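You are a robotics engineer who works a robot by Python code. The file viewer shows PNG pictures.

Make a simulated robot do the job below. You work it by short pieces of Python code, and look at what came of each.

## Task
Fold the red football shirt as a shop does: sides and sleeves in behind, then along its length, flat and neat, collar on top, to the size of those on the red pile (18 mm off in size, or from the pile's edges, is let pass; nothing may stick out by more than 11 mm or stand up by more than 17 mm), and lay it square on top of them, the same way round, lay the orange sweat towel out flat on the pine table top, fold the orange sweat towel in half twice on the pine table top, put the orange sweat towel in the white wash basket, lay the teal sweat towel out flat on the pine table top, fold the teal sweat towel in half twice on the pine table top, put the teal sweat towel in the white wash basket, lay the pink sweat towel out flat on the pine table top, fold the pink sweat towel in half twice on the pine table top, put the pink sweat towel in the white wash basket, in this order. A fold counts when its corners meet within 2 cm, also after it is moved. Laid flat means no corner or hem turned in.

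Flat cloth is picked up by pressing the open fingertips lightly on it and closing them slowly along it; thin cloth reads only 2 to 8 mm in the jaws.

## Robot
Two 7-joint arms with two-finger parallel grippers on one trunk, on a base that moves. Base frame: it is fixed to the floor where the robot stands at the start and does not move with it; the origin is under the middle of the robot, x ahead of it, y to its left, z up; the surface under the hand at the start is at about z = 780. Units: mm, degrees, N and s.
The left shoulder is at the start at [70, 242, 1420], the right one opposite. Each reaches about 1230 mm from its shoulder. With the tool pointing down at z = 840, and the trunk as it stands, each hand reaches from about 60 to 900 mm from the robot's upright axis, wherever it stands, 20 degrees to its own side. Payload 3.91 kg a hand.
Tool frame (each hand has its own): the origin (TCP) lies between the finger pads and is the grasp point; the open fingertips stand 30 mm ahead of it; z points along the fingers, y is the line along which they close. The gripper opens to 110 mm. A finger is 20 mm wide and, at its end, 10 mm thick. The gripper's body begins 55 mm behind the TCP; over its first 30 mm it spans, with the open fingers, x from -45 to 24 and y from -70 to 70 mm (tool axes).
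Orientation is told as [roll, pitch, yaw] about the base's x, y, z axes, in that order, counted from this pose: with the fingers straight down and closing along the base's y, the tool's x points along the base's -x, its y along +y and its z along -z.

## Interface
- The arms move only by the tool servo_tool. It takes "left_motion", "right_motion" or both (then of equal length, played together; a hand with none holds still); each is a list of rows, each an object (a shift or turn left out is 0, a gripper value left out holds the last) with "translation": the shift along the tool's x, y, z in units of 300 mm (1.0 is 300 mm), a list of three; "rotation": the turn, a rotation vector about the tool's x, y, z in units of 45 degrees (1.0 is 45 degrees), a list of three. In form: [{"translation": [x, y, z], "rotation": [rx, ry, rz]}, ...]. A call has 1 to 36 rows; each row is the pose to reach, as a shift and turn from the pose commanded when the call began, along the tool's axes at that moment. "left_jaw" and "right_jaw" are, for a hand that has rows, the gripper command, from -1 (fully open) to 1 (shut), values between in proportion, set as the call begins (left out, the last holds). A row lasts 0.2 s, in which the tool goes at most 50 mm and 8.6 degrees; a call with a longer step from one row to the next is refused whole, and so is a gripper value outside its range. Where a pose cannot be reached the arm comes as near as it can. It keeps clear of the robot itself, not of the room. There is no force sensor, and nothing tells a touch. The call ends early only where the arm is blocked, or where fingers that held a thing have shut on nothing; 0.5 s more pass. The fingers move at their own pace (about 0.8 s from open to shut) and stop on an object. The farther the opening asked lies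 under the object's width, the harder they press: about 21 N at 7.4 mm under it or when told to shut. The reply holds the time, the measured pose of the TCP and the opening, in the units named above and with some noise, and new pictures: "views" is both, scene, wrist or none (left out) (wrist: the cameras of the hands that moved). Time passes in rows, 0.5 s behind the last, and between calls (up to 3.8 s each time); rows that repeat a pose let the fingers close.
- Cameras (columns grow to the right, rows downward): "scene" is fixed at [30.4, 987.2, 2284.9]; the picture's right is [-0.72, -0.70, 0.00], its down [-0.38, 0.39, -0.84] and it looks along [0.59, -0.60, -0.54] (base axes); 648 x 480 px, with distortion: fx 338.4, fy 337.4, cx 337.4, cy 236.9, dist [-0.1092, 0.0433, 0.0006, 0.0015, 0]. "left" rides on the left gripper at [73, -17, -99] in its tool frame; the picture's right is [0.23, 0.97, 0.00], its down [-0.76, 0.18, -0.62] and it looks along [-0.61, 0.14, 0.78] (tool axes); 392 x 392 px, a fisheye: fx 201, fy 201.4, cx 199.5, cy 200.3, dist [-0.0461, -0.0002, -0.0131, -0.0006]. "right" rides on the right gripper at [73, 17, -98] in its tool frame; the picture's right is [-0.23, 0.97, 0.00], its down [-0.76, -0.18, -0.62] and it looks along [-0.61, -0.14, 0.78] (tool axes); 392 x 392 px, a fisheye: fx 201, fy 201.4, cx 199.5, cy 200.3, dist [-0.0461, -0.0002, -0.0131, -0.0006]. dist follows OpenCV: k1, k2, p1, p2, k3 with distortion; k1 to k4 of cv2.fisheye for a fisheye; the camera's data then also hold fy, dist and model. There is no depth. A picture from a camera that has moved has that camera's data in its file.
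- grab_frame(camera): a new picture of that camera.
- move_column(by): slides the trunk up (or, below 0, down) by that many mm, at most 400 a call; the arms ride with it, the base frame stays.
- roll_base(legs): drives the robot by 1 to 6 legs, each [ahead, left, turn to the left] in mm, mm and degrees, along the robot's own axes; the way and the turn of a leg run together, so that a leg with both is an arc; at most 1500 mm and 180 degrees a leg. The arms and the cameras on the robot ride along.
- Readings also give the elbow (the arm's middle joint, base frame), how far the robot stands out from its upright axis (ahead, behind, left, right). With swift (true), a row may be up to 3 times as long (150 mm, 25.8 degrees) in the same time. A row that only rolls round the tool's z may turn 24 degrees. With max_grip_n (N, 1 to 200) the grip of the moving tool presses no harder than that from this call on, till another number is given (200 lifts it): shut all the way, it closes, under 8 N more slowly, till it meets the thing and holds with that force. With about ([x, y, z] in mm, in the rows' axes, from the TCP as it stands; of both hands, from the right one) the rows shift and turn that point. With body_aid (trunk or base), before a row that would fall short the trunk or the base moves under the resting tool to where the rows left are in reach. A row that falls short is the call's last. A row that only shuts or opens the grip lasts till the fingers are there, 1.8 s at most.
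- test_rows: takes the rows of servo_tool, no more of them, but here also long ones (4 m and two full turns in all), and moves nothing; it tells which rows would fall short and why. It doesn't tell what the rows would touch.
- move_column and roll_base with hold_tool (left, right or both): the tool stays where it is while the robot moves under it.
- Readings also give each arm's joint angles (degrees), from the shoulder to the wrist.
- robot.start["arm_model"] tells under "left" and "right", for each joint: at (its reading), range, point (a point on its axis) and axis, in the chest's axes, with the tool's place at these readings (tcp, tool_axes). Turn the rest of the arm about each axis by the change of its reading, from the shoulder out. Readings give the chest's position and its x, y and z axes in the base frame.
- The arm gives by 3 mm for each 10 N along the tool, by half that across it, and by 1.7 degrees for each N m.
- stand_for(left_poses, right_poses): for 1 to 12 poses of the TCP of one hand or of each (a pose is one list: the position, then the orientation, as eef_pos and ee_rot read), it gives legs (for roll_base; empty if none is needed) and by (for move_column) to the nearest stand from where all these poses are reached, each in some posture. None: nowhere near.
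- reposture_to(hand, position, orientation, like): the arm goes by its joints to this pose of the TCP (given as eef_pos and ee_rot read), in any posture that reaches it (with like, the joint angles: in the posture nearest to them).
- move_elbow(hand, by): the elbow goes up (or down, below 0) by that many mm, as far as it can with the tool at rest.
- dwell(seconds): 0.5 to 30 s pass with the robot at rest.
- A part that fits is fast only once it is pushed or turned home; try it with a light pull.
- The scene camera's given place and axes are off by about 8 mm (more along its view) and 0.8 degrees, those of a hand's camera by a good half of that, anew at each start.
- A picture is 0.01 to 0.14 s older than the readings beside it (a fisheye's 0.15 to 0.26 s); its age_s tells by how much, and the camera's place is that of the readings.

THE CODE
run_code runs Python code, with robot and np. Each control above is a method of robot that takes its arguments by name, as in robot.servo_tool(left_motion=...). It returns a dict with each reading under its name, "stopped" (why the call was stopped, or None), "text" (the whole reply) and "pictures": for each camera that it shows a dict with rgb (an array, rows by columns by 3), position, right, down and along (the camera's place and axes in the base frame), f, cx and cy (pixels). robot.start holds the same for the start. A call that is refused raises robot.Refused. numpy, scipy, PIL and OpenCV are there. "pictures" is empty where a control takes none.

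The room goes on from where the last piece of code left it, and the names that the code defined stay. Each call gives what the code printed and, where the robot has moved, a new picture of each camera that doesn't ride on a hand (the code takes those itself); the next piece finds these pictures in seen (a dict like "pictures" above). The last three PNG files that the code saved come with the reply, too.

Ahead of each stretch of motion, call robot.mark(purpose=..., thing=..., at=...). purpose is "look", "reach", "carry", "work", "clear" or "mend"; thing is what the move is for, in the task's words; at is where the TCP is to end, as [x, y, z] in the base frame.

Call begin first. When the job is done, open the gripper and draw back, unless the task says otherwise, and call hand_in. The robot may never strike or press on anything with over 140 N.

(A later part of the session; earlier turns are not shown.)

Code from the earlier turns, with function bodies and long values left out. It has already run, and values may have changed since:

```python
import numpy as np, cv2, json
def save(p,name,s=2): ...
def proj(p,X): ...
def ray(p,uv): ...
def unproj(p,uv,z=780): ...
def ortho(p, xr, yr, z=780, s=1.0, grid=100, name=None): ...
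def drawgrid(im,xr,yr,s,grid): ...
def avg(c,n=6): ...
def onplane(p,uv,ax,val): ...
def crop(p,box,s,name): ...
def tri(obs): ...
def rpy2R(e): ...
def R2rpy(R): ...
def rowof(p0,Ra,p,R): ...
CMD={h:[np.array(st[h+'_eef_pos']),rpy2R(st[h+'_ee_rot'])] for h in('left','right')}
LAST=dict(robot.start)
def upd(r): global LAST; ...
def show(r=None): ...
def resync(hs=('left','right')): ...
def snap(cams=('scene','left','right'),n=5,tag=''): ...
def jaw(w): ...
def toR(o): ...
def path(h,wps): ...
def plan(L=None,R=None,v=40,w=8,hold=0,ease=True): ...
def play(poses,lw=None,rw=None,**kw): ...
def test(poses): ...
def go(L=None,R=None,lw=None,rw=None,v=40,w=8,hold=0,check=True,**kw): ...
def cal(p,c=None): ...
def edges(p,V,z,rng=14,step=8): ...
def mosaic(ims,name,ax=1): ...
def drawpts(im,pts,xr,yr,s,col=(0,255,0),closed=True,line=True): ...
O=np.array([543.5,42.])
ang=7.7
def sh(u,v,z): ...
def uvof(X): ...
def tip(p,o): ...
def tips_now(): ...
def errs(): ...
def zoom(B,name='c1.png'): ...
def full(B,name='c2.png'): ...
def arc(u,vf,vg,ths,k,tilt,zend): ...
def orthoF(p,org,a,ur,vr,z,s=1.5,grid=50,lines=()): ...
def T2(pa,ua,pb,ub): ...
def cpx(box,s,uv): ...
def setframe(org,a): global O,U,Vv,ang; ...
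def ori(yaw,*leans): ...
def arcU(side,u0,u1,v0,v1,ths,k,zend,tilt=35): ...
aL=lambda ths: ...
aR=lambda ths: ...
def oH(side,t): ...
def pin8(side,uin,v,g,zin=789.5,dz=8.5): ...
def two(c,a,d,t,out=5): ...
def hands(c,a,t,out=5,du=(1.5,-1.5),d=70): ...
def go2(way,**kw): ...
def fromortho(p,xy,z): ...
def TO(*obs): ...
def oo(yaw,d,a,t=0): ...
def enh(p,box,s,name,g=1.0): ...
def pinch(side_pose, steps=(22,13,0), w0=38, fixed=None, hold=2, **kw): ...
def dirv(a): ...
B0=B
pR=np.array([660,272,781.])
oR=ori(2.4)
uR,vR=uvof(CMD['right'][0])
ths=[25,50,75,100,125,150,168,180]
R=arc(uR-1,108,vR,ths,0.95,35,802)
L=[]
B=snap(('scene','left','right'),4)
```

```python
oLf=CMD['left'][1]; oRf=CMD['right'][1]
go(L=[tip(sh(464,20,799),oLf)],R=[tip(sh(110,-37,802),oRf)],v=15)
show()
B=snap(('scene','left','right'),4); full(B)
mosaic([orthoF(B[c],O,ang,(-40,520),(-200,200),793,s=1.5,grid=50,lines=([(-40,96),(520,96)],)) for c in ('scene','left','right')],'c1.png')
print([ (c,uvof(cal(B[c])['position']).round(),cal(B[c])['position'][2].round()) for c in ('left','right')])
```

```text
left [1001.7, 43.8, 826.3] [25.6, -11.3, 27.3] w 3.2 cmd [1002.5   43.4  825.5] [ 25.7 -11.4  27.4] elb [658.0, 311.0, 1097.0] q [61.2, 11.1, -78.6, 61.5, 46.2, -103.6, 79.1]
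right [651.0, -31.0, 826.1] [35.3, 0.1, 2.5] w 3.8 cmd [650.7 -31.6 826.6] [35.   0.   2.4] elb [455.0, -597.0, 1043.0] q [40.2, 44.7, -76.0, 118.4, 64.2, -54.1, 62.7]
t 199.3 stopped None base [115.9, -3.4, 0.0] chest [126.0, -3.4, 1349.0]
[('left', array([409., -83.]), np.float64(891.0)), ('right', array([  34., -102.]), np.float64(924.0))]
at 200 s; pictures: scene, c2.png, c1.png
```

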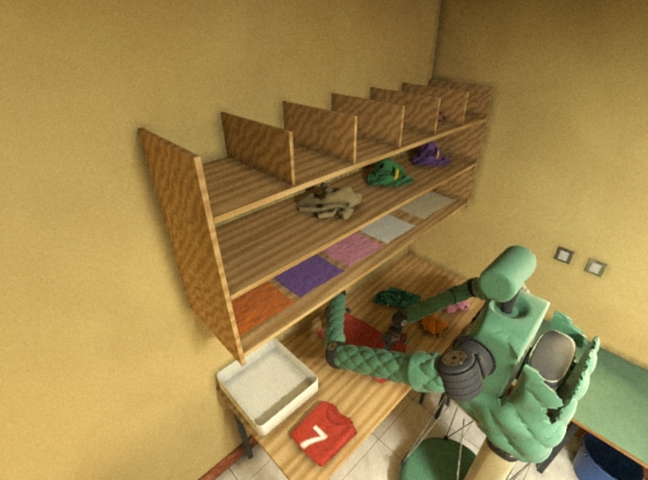

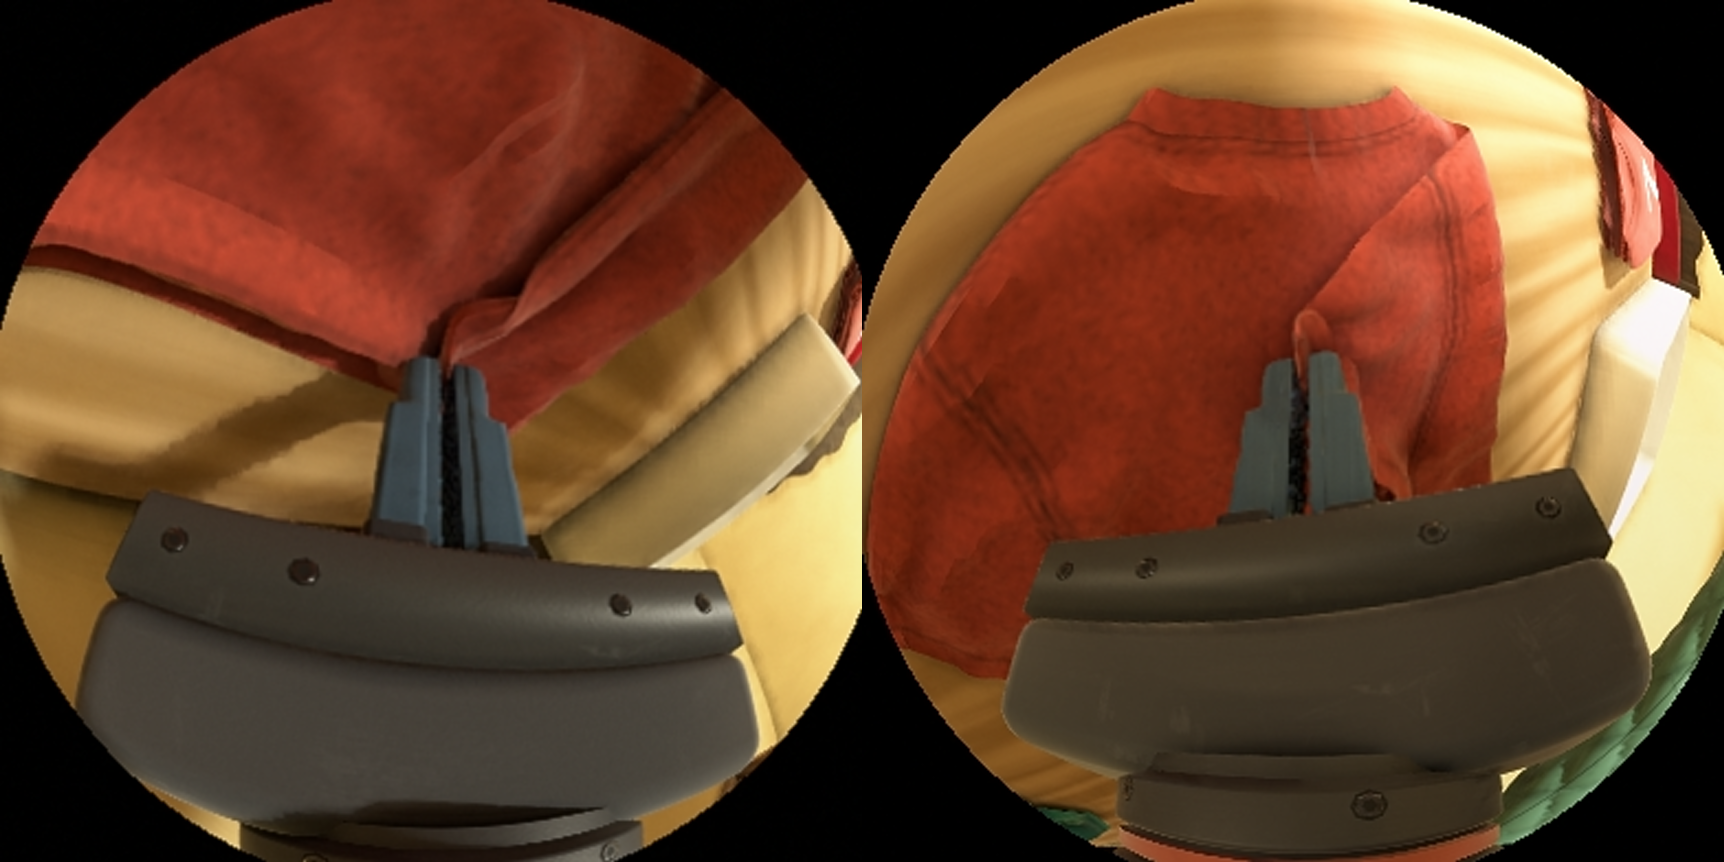

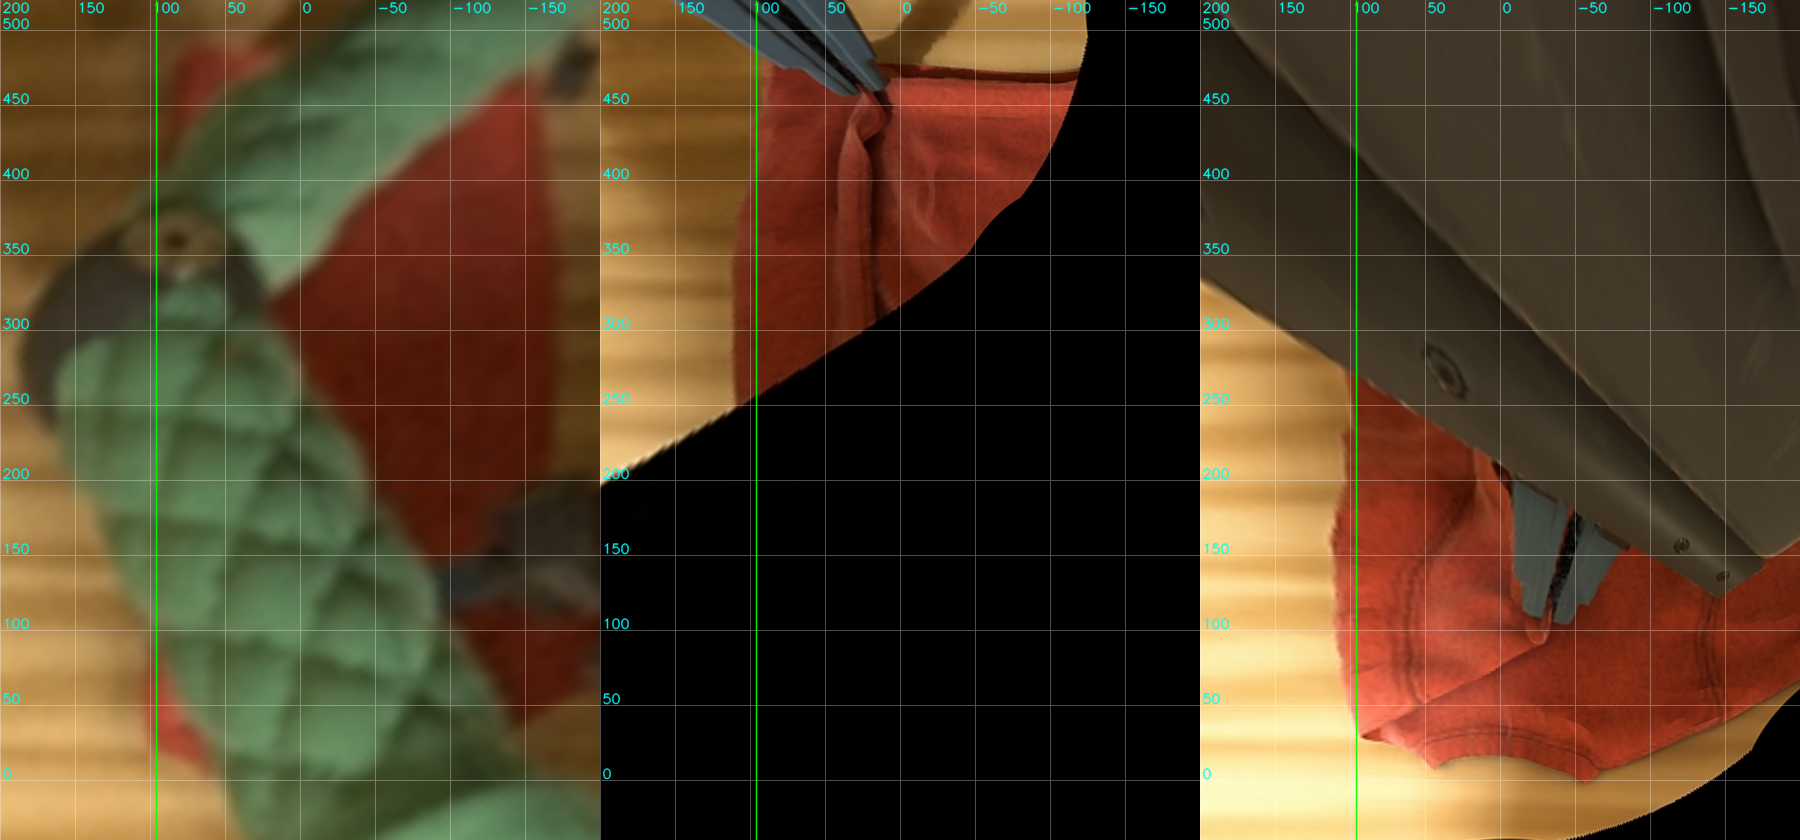

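```python
robot.mark(purpose='clear',thing='red football shirt, left side and sleeve',at=list(sh(110,-37,840)))
go(L=[tip(sh(464,20,801),oLf),tip(sh(464,20,803),ori(20,(-85,18))),tip(sh(462,22,812),ori(10,(-85,8)))],
   R=[tip(sh(110,-37,804),oRf),tip(sh(111,-37,806),[22,0,ang]),tip(sh(112,-35,815),[8,0,ang])],lw=40,rw=40,v=10,w=6)
show()
B=snap(('scene','left','right'),4); full(B)
mosaic([orthoF(B[c],O,ang,(-40,520),(-200,200),793,s=1.5,grid=50,lines=([(-40,96),(520,96)],)) for c in ('scene','left','right')],'c1.png')
```

```text
left [998.6, 55.6, 841.7] [8.0, -0.8, 9.8] w 40.2 cmd [999.5  55.2 841.7] [ 8.  -0.7 10. ] elb [640.0, 383.0, 1093.0] q [59.5, 18.8, -73.4, 71.0, 55.7, -92.0, 59.1]
right [652.5, -16.3, 844.5] [7.9, -0.3, 2.3] w 40.0 cmd [652.  -16.5 844.7] [8.  0.  2.4] elb [535.0, -531.0, 1054.0] q [49.4, 36.0, -82.7, 119.5, 54.0, -82.9, 78.7]
t 201.1 stopped None base [115.8, -3.5, 0.0] chest [127.0, -0.3, 1348.5]
at 201 s; pictures: scene, c2.png, c1.png
```

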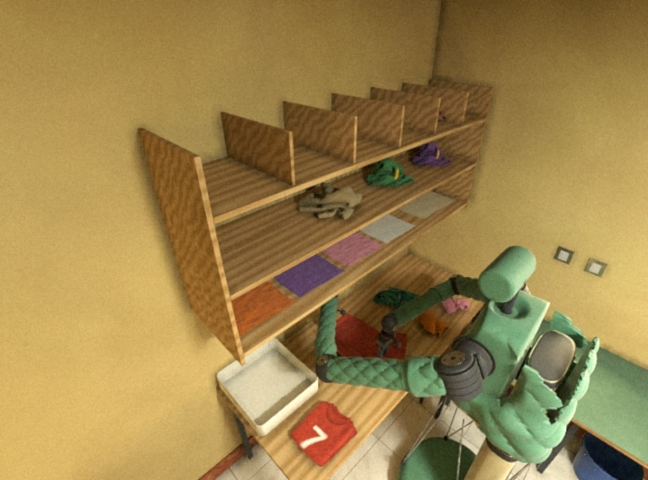

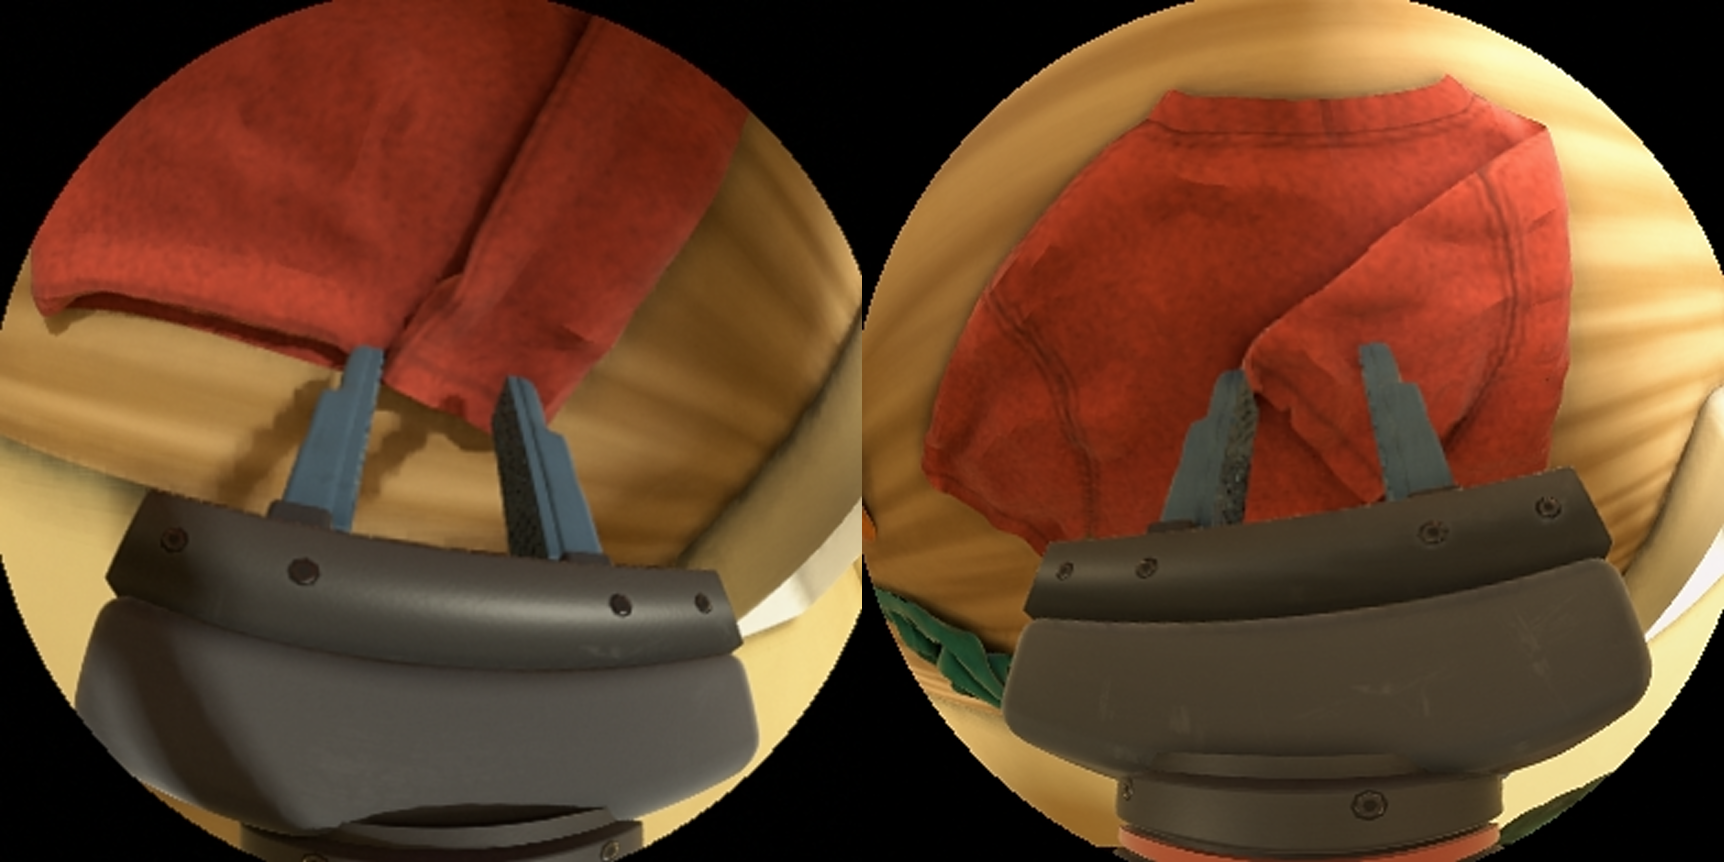

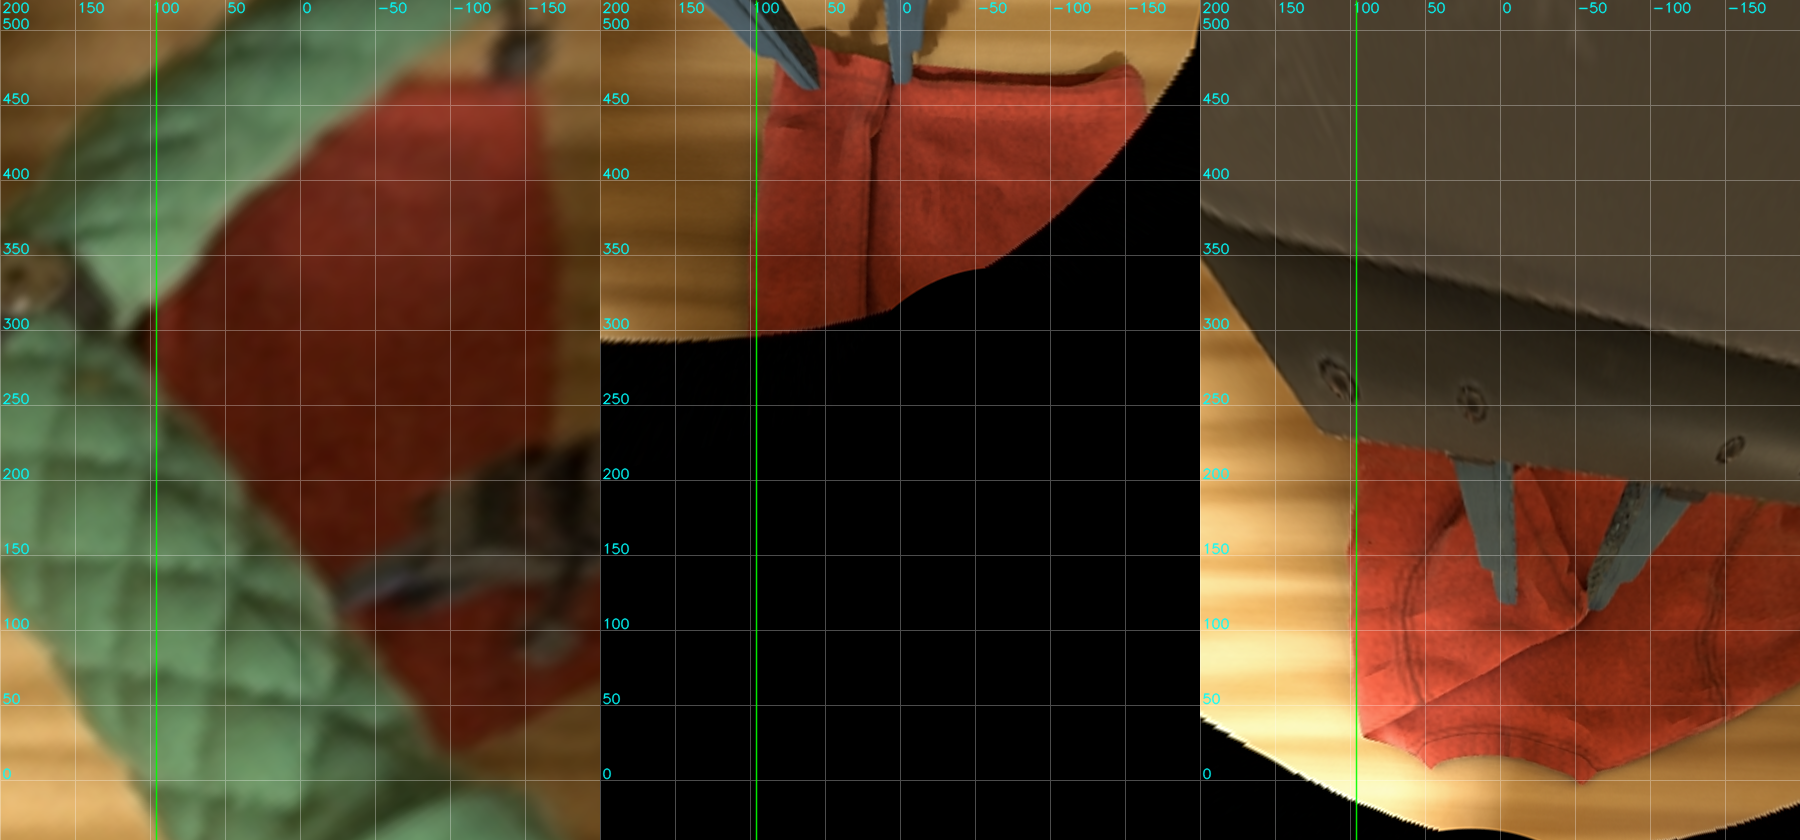

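```python
robot.mark(purpose='reach',thing='red football shirt, right side and sleeve',at=list(sh(118,-247,812)))
go(L=[tip(sh(460,-20,838),ori(5)),tip(sh(455,-135,828),ori(ang))],R=[tip(sh(113,-90,845),ori(ang)),tip(sh(114,-240,835),ori(ang))],lw=38,rw=38,v=42)
show()
B=snap(('scene','left','right'),4); full(B)
mosaic([orthoF(B[c],O,ang,(-40,520),(-300,150),787,s=1.5,grid=50,lines=([(-40,-96),(520,-96)],)) for c in ('scene','left','right')],'c1.png')
```

```text
left [997.7, -97.2, 858.1] [0.0, 0.1, 2.3] w 37.3 cmd [998.8 -97.8 858. ] [0.  0.  2.4] elb [658.0, 282.0, 1091.0] q [60.2, 7.8, -71.9, 64.5, 57.5, -88.0, 54.5]
right [661.9, -216.9, 863.7] [0.4, -0.1, 2.3] w 37.0 cmd [ 662.5 -217.   865. ] [0.  0.  2.4] elb [452.0, -666.0, 1143.0] q [51.5, 55.3, -82.0, 124.5, 58.0, -82.3, 67.5]
t 203.0 stopped None base [115.8, -3.4, 0.0] chest [126.1, -4.7, 1348.8]
at 203 s; pictures: scene, c2.png
```

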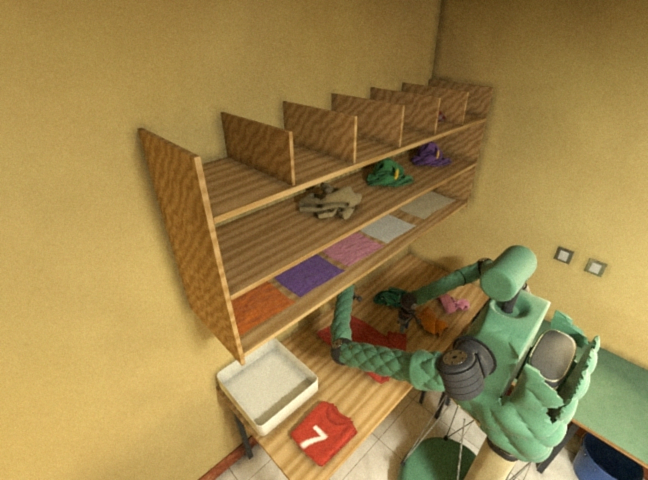

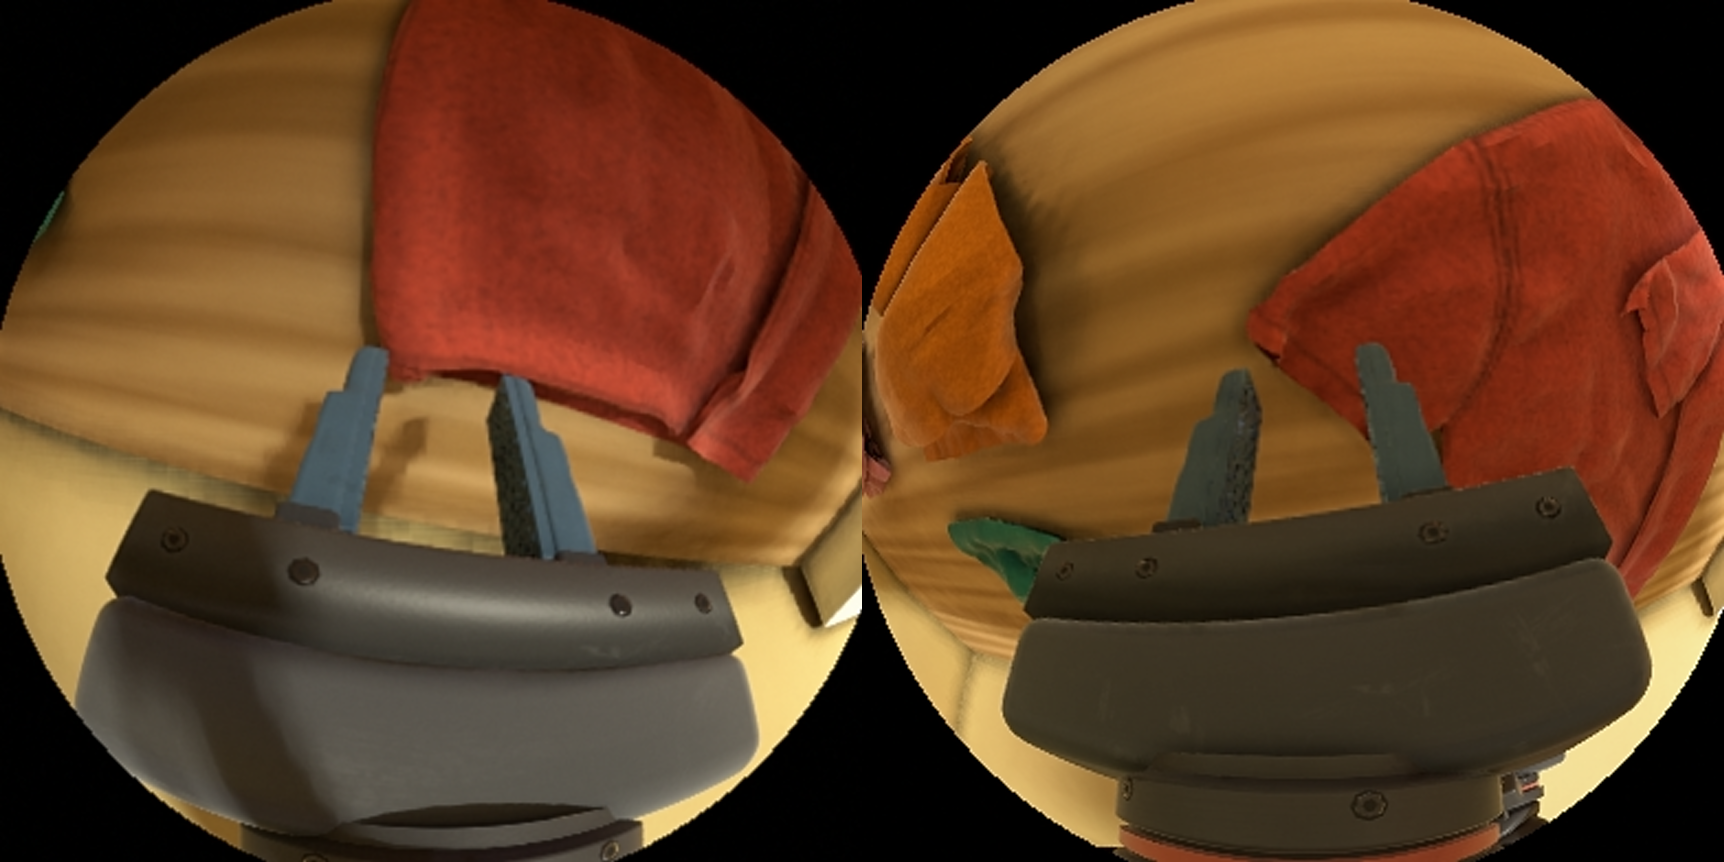

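View /workdir/runs/start0/c1.png

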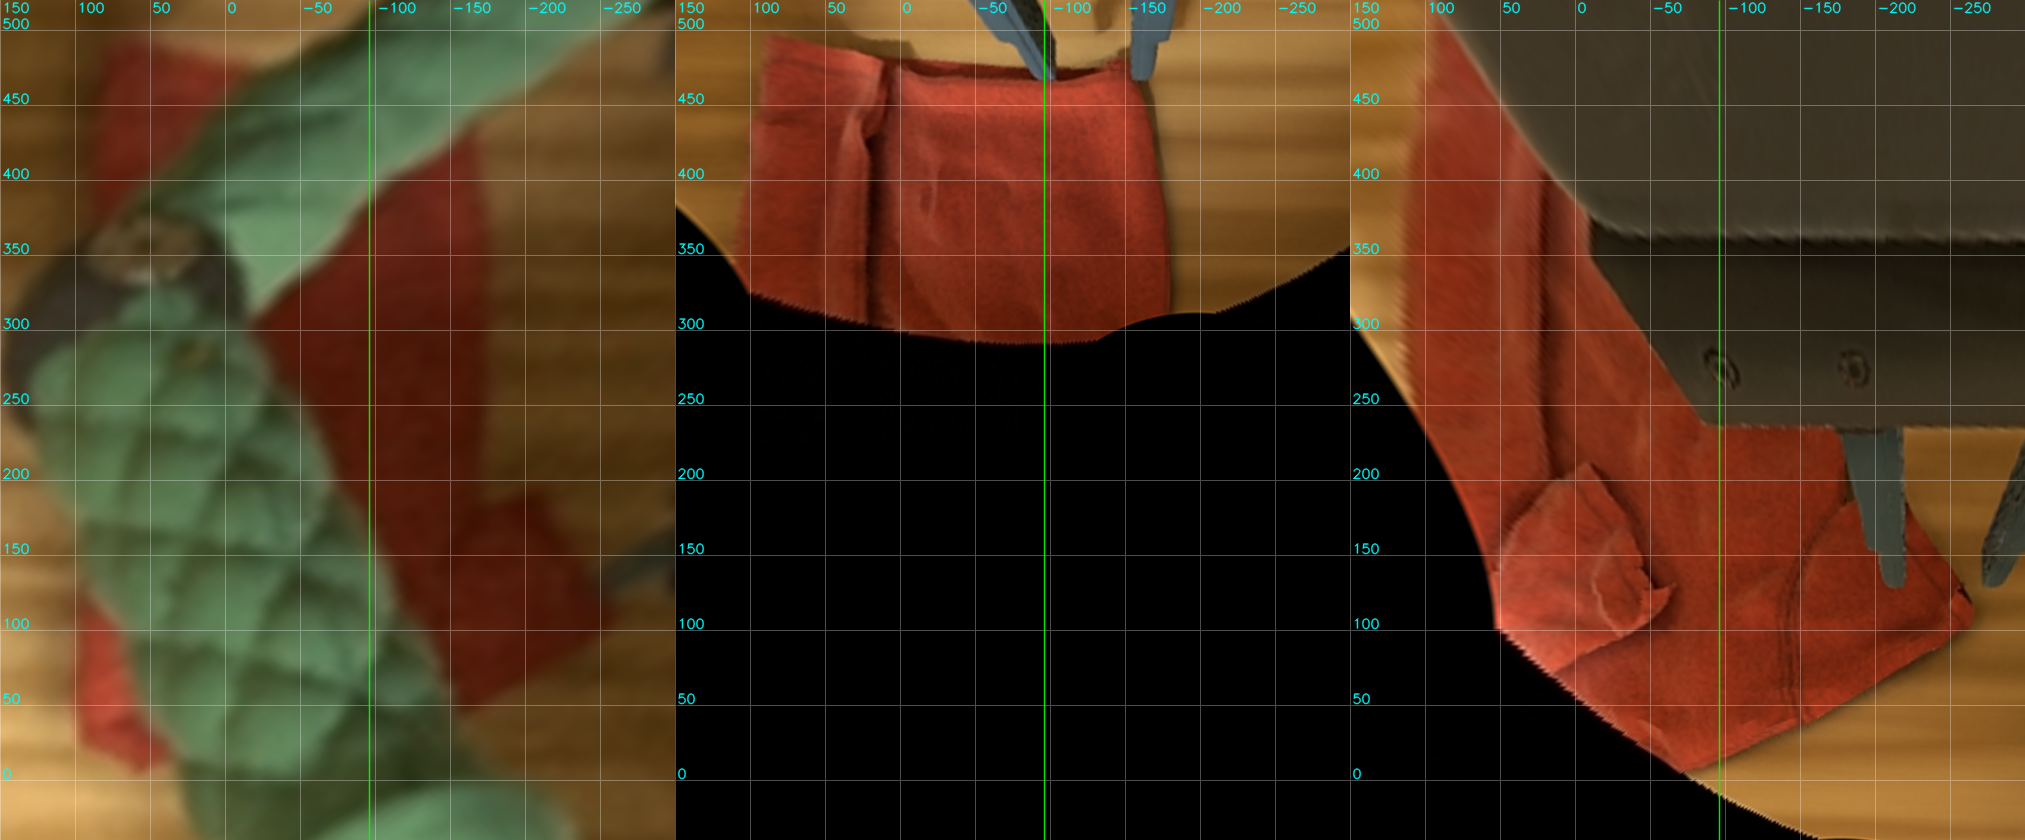

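```python
oo0=ori(ang); pL=sh(452,-149,781); pR=sh(113,-247,781)
go(L=[tip(pL+[0,0,22],oo0),tip(pL,oo0)],R=[tip(pR+[0,0,22],oo0),tip(pR,oo0)],v=25,hold=1)
pinch({'left':(pL,oo0),'right':(pR,oo0)},fixed={'left':dirv(ang+90)*0.6,'right':dirv(ang+90)})
print(LAST['left_width'],LAST['right_width'])
uL,vL=uvof(CMD['left'][0]); uR,vR=uvof(CMD['right'][0]); print(uL,vL,uR,vR)
robot.mark(purpose='work',thing='red football shirt, right side and sleeve',at=list(sh(92,34,832)))
ths=[25,50,75,100,125,150,168,180]
R=[arc(uR-21*th/180,-98,vR,[th],0.95,35,808)[0] for th in ths]
L=[arc(uL+2*th/180,-97,vL,[th],1.15,30,799)[0] for th in ths]
go(L=L,R=R,v=30)
show()
B=snap(('scene','left','right'),4); full(B)
mosaic([orthoF(B[c],O,ang,(-40,520),(-200,200),793,s=1.5,grid=50,lines=([(-40,-96),(520,-96)],[(-40,96),(520,96)])) for c in ('scene','left','right')],'c1.png')
```

```text
4.1 4.1
452.00000000000006 -138.8 112.9999999999999 -230.0
left [993.3, -2.6, 825.7] [-30.2, 0.0, 2.1] w 3.8 cmd [993.8  -3.2 825. ] [-30.    0.    2.4] elb [586.0, 400.0, 1024.0] q [48.9, 20.3, -58.9, 72.5, 72.2, -69.4, 39.2]
right [628.8, 73.7, 831.8] [-35.0, 0.0, 2.2] w 3.8 cmd [628.3  73.  832.6] [-35.    0.    2.4] elb [703.0, -268.0, 1197.0] q [75.3, 6.2, -116.3, 103.7, 74.8, -101.9, 102.7]
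t 211.6 stopped None base [115.8, -3.4, 0.0] chest [127.4, 2.0, 1349.7]
at 212 s; pictures: scene, c2.png, c1.png
```

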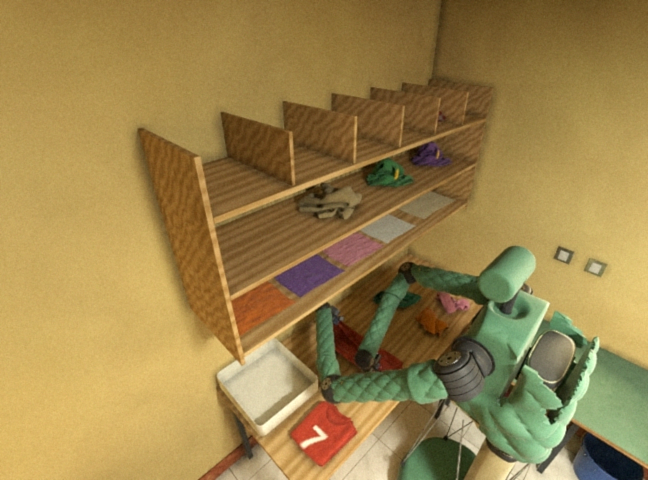

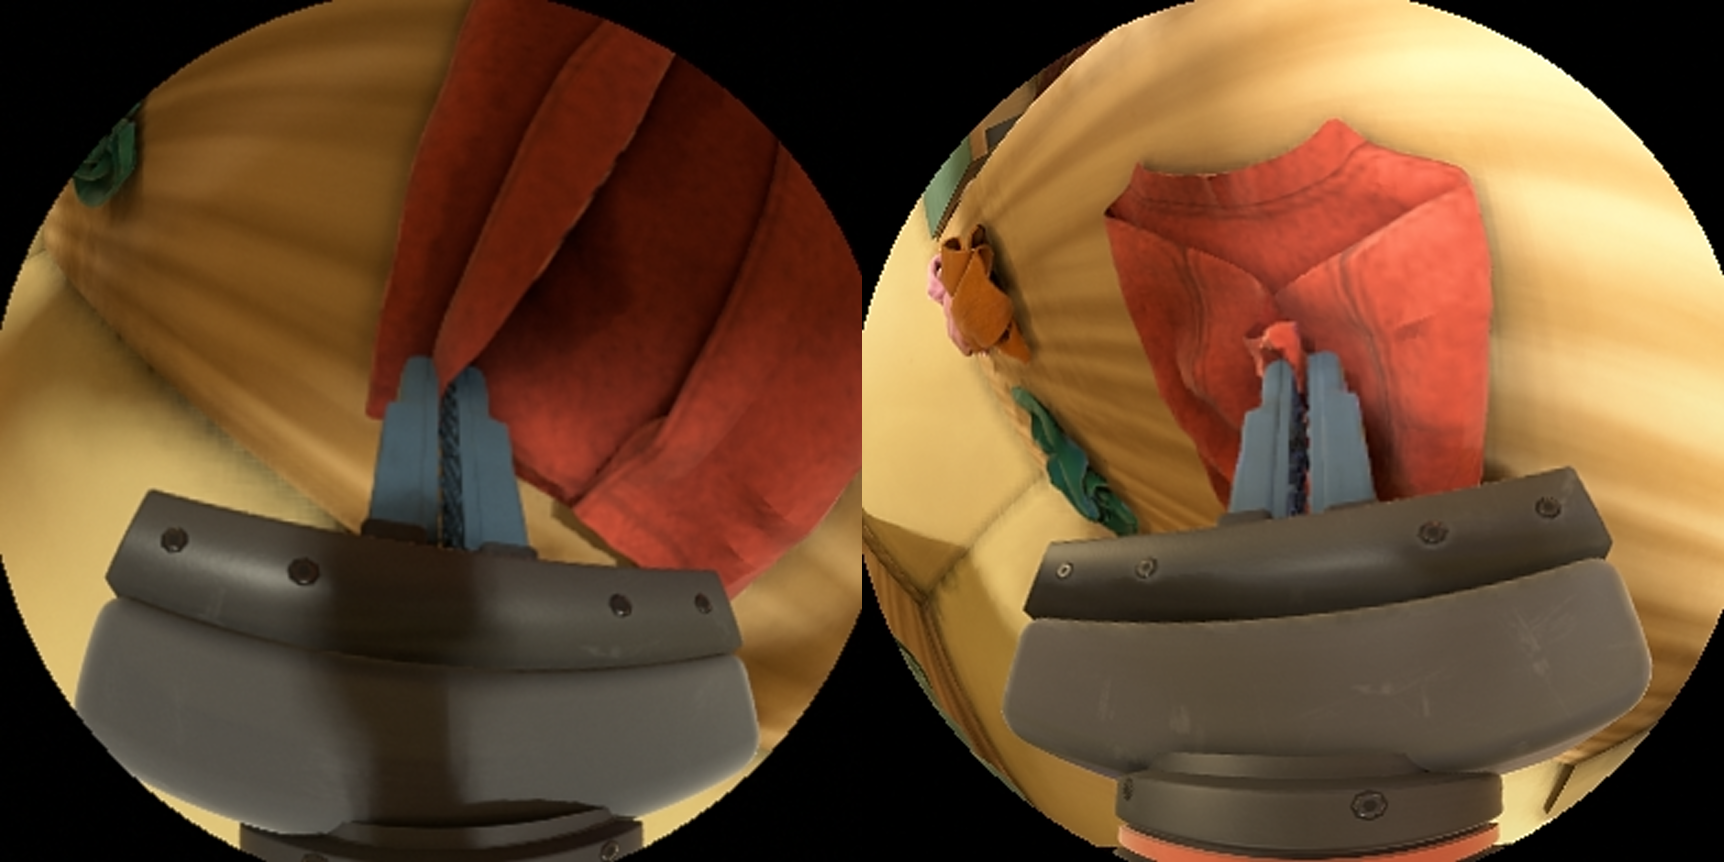

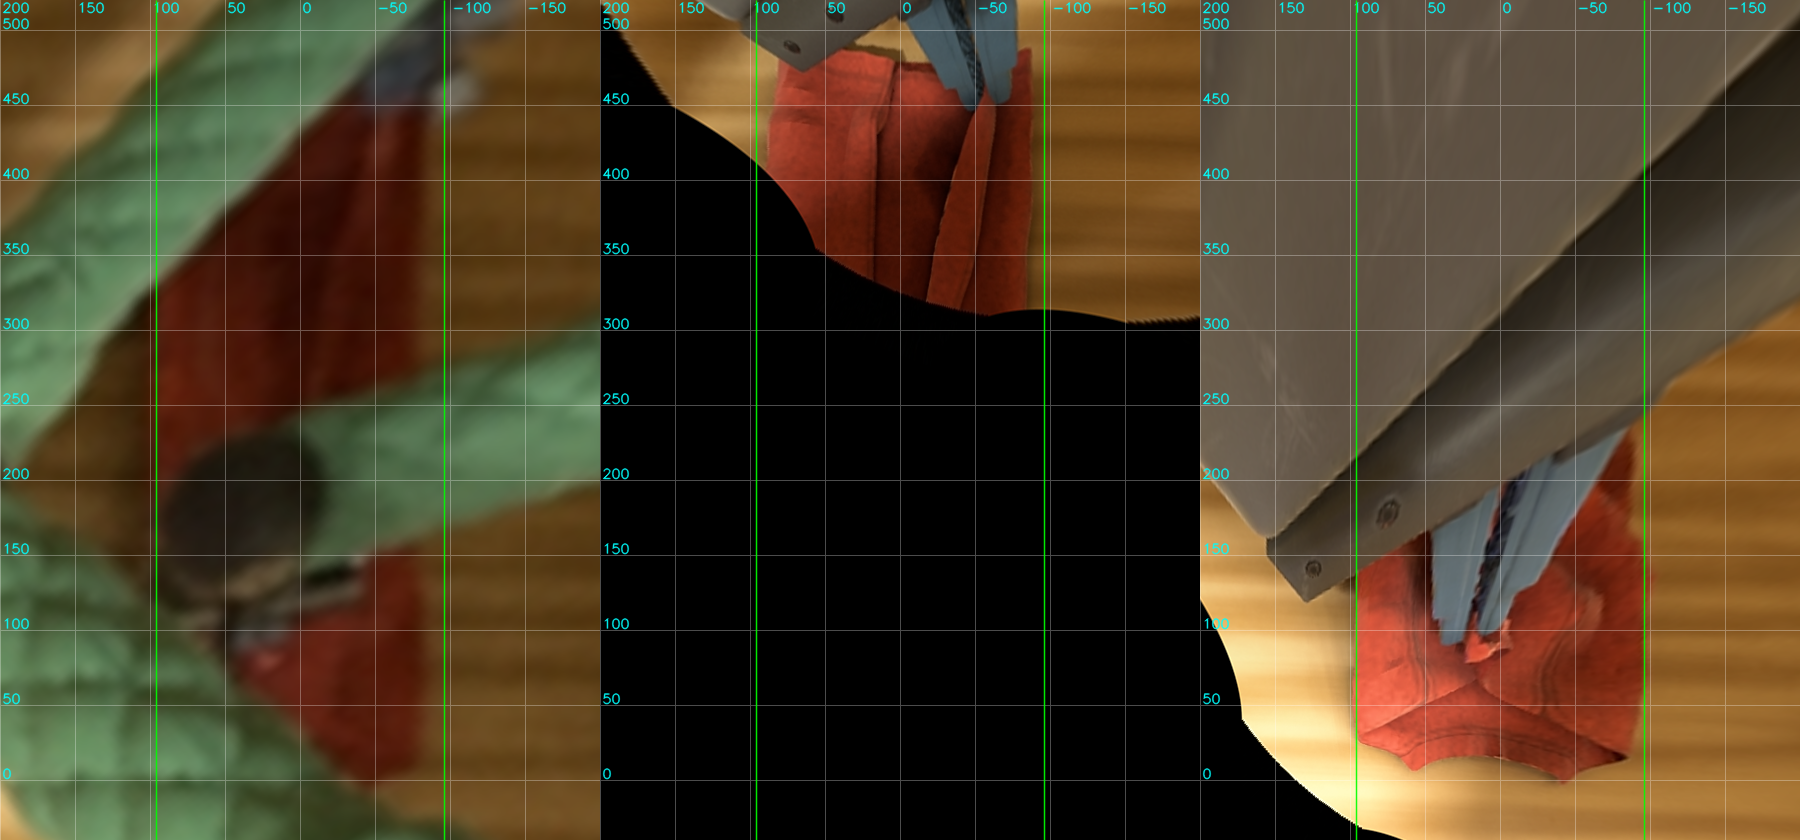

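```python
ths=[150,125,150,168,180]
vfs=[-102,-111,-111,-111,-111]
R=[arc(93,vf,vR,[th],0.9,35,808)[0] for th,vf in zip(ths,vfs)]
vfs=[-99,-105,-105,-105,-105]
L=[arc(454,vf,vL,[th],1.15,30,799)[0] for th,vf in zip(ths,vfs)]
go(L=L,R=R,v=26)
show()
B=snap(('scene','left','right'),4); full(B)
mosaic([orthoF(B[c],O,ang,(-40,520),(-200,200),793,s=1.5,grid=50,lines=([(-40,-96),(520,-96)],[(-40,96),(520,96)])) for c in ('scene','left','right')],'c1.png')
```

```text
left [994.0, -19.4, 825.2] [-30.2, -0.1, 2.3] w 3.8 cmd [994.5 -19.1 825. ] [-30.    0.    2.4] elb [589.0, 388.0, 1021.0] q [48.9, 18.9, -58.8, 71.9, 71.2, -69.3, 40.0]
right [631.1, 47.7, 831.9] [-34.9, 0.0, 2.4] w 3.8 cmd [630.4  47.1 832.6] [-35.    0.    2.4] elb [703.0, -291.0, 1204.0] q [76.2, 8.6, -117.3, 105.9, 74.2, -100.9, 102.4]
t 214.0 stopped None base [115.8, -3.5, 0.0] chest [127.5, 1.9, 1348.4]
at 214 s; pictures: scene, c2.png, c1.png
```

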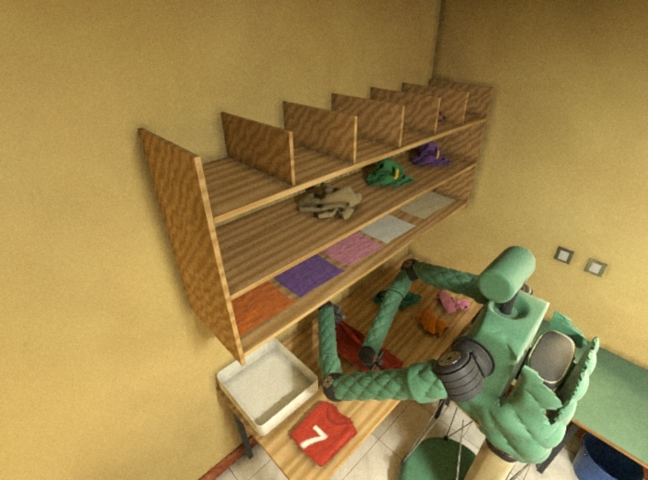

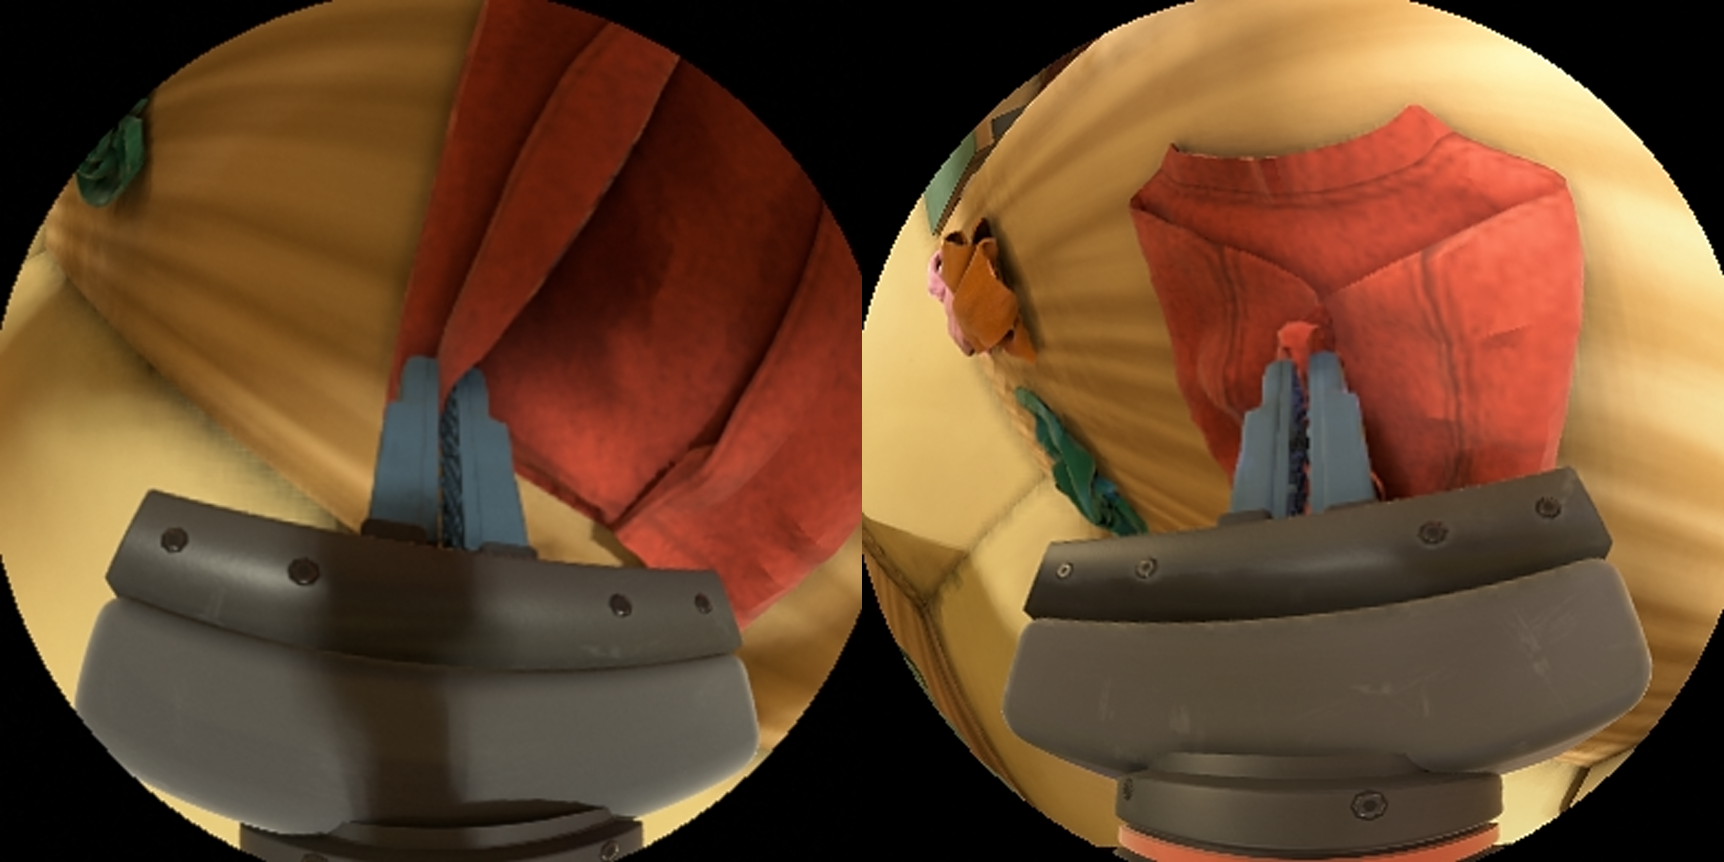

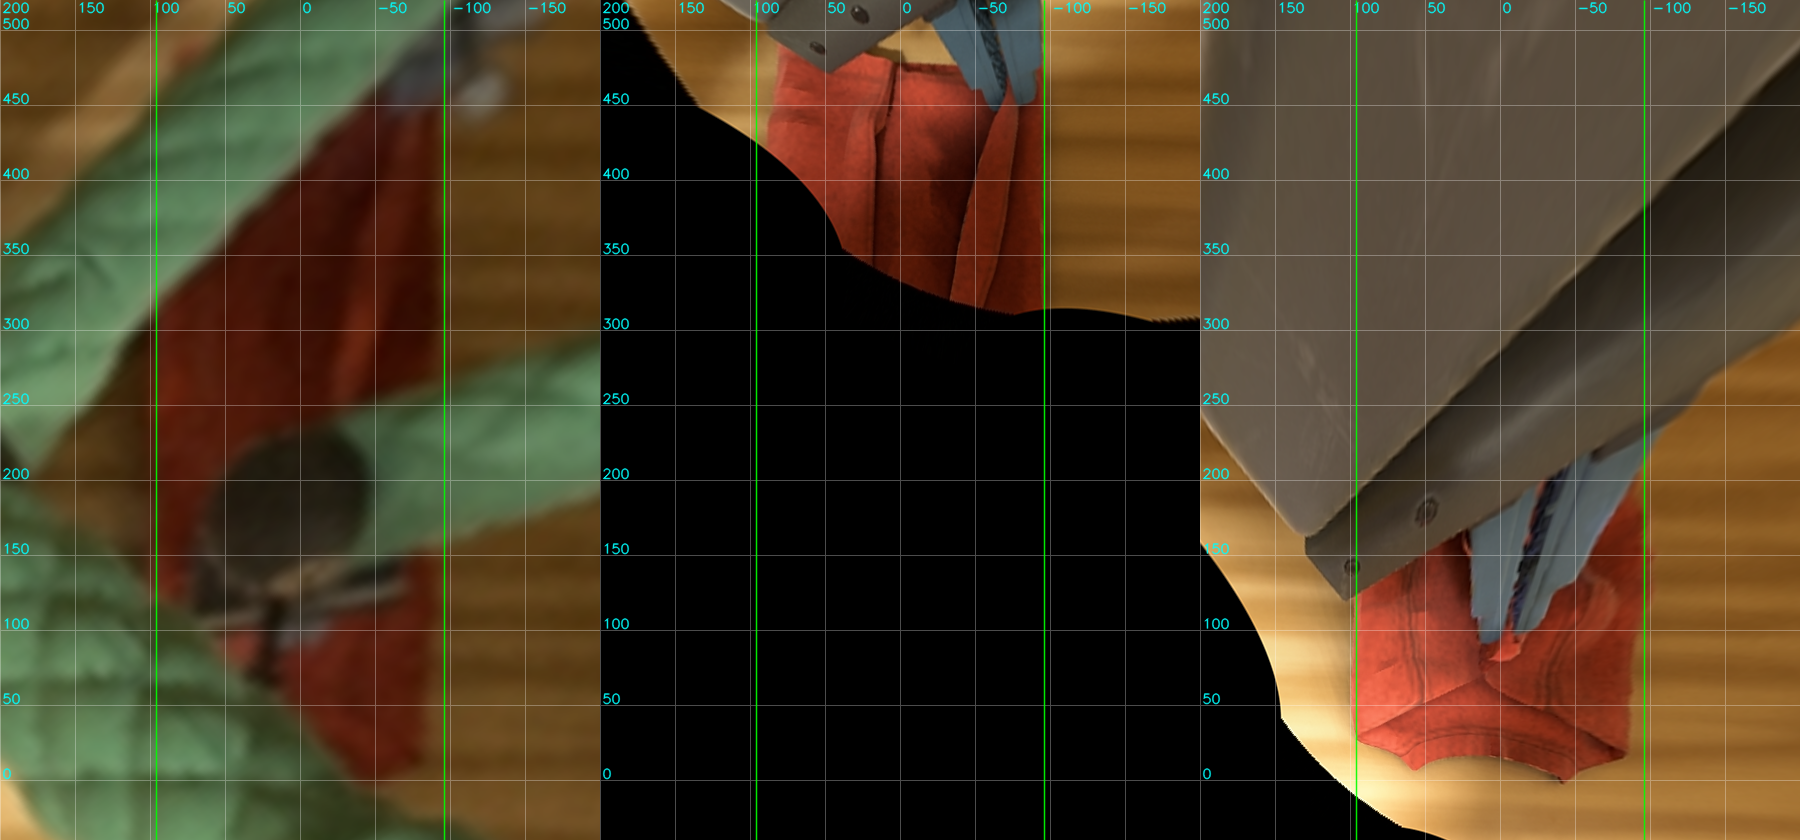

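```python
robot.mark(purpose='clear',thing='red football shirt, right side and sleeve',at=list(sh(94,22,850)))
go(L=[tip(sh(454,-68,800),[-30,0,ang]),tip(sh(454,-62,801),[-18,0,ang]),tip(sh(454,-58,812),[-6,0,ang])],
   R=[tip(sh(94,14,809),[-35,0,ang]),tip(sh(95,20,811),[-22,0,ang]),tip(sh(96,22,822),[-8,0,ang])],lw=38,rw=40,v=10,w=6)
show()
B=snap(('scene','left','right'),4); full(B)
mosaic([orthoF(B[c],O,ang,(-40,520),(-200,200),793,s=1.5,grid=50,lines=([(-40,-96),(520,-96)],[(-40,96),(520,96)])) for c in ('scene','left','right')],'c1.png')
```

```text
left [993.7, -18.4, 842.2] [-6.1, 0.0, 2.3] w 37.8 cmd [994.4 -17.8 841.8] [-6.   0.   2.4] elb [633.0, 360.0, 1071.0] q [56.8, 16.2, -68.9, 71.2, 60.1, -83.8, 51.4]
right [632.9, 48.3, 851.2] [-7.8, -0.2, 2.3] w 39.7 cmd [633.3  48.2 851.7] [-8.   0.   2.4] elb [681.0, -398.0, 1200.0] q [74.7, 20.4, -110.7, 115.4, 65.4, -81.6, 99.0]
t 216.4 stopped None base [115.8, -3.5, 0.0] chest [127.6, 0.0, 1348.7]
at 216 s; pictures: scene, c2.png, c1.png
```

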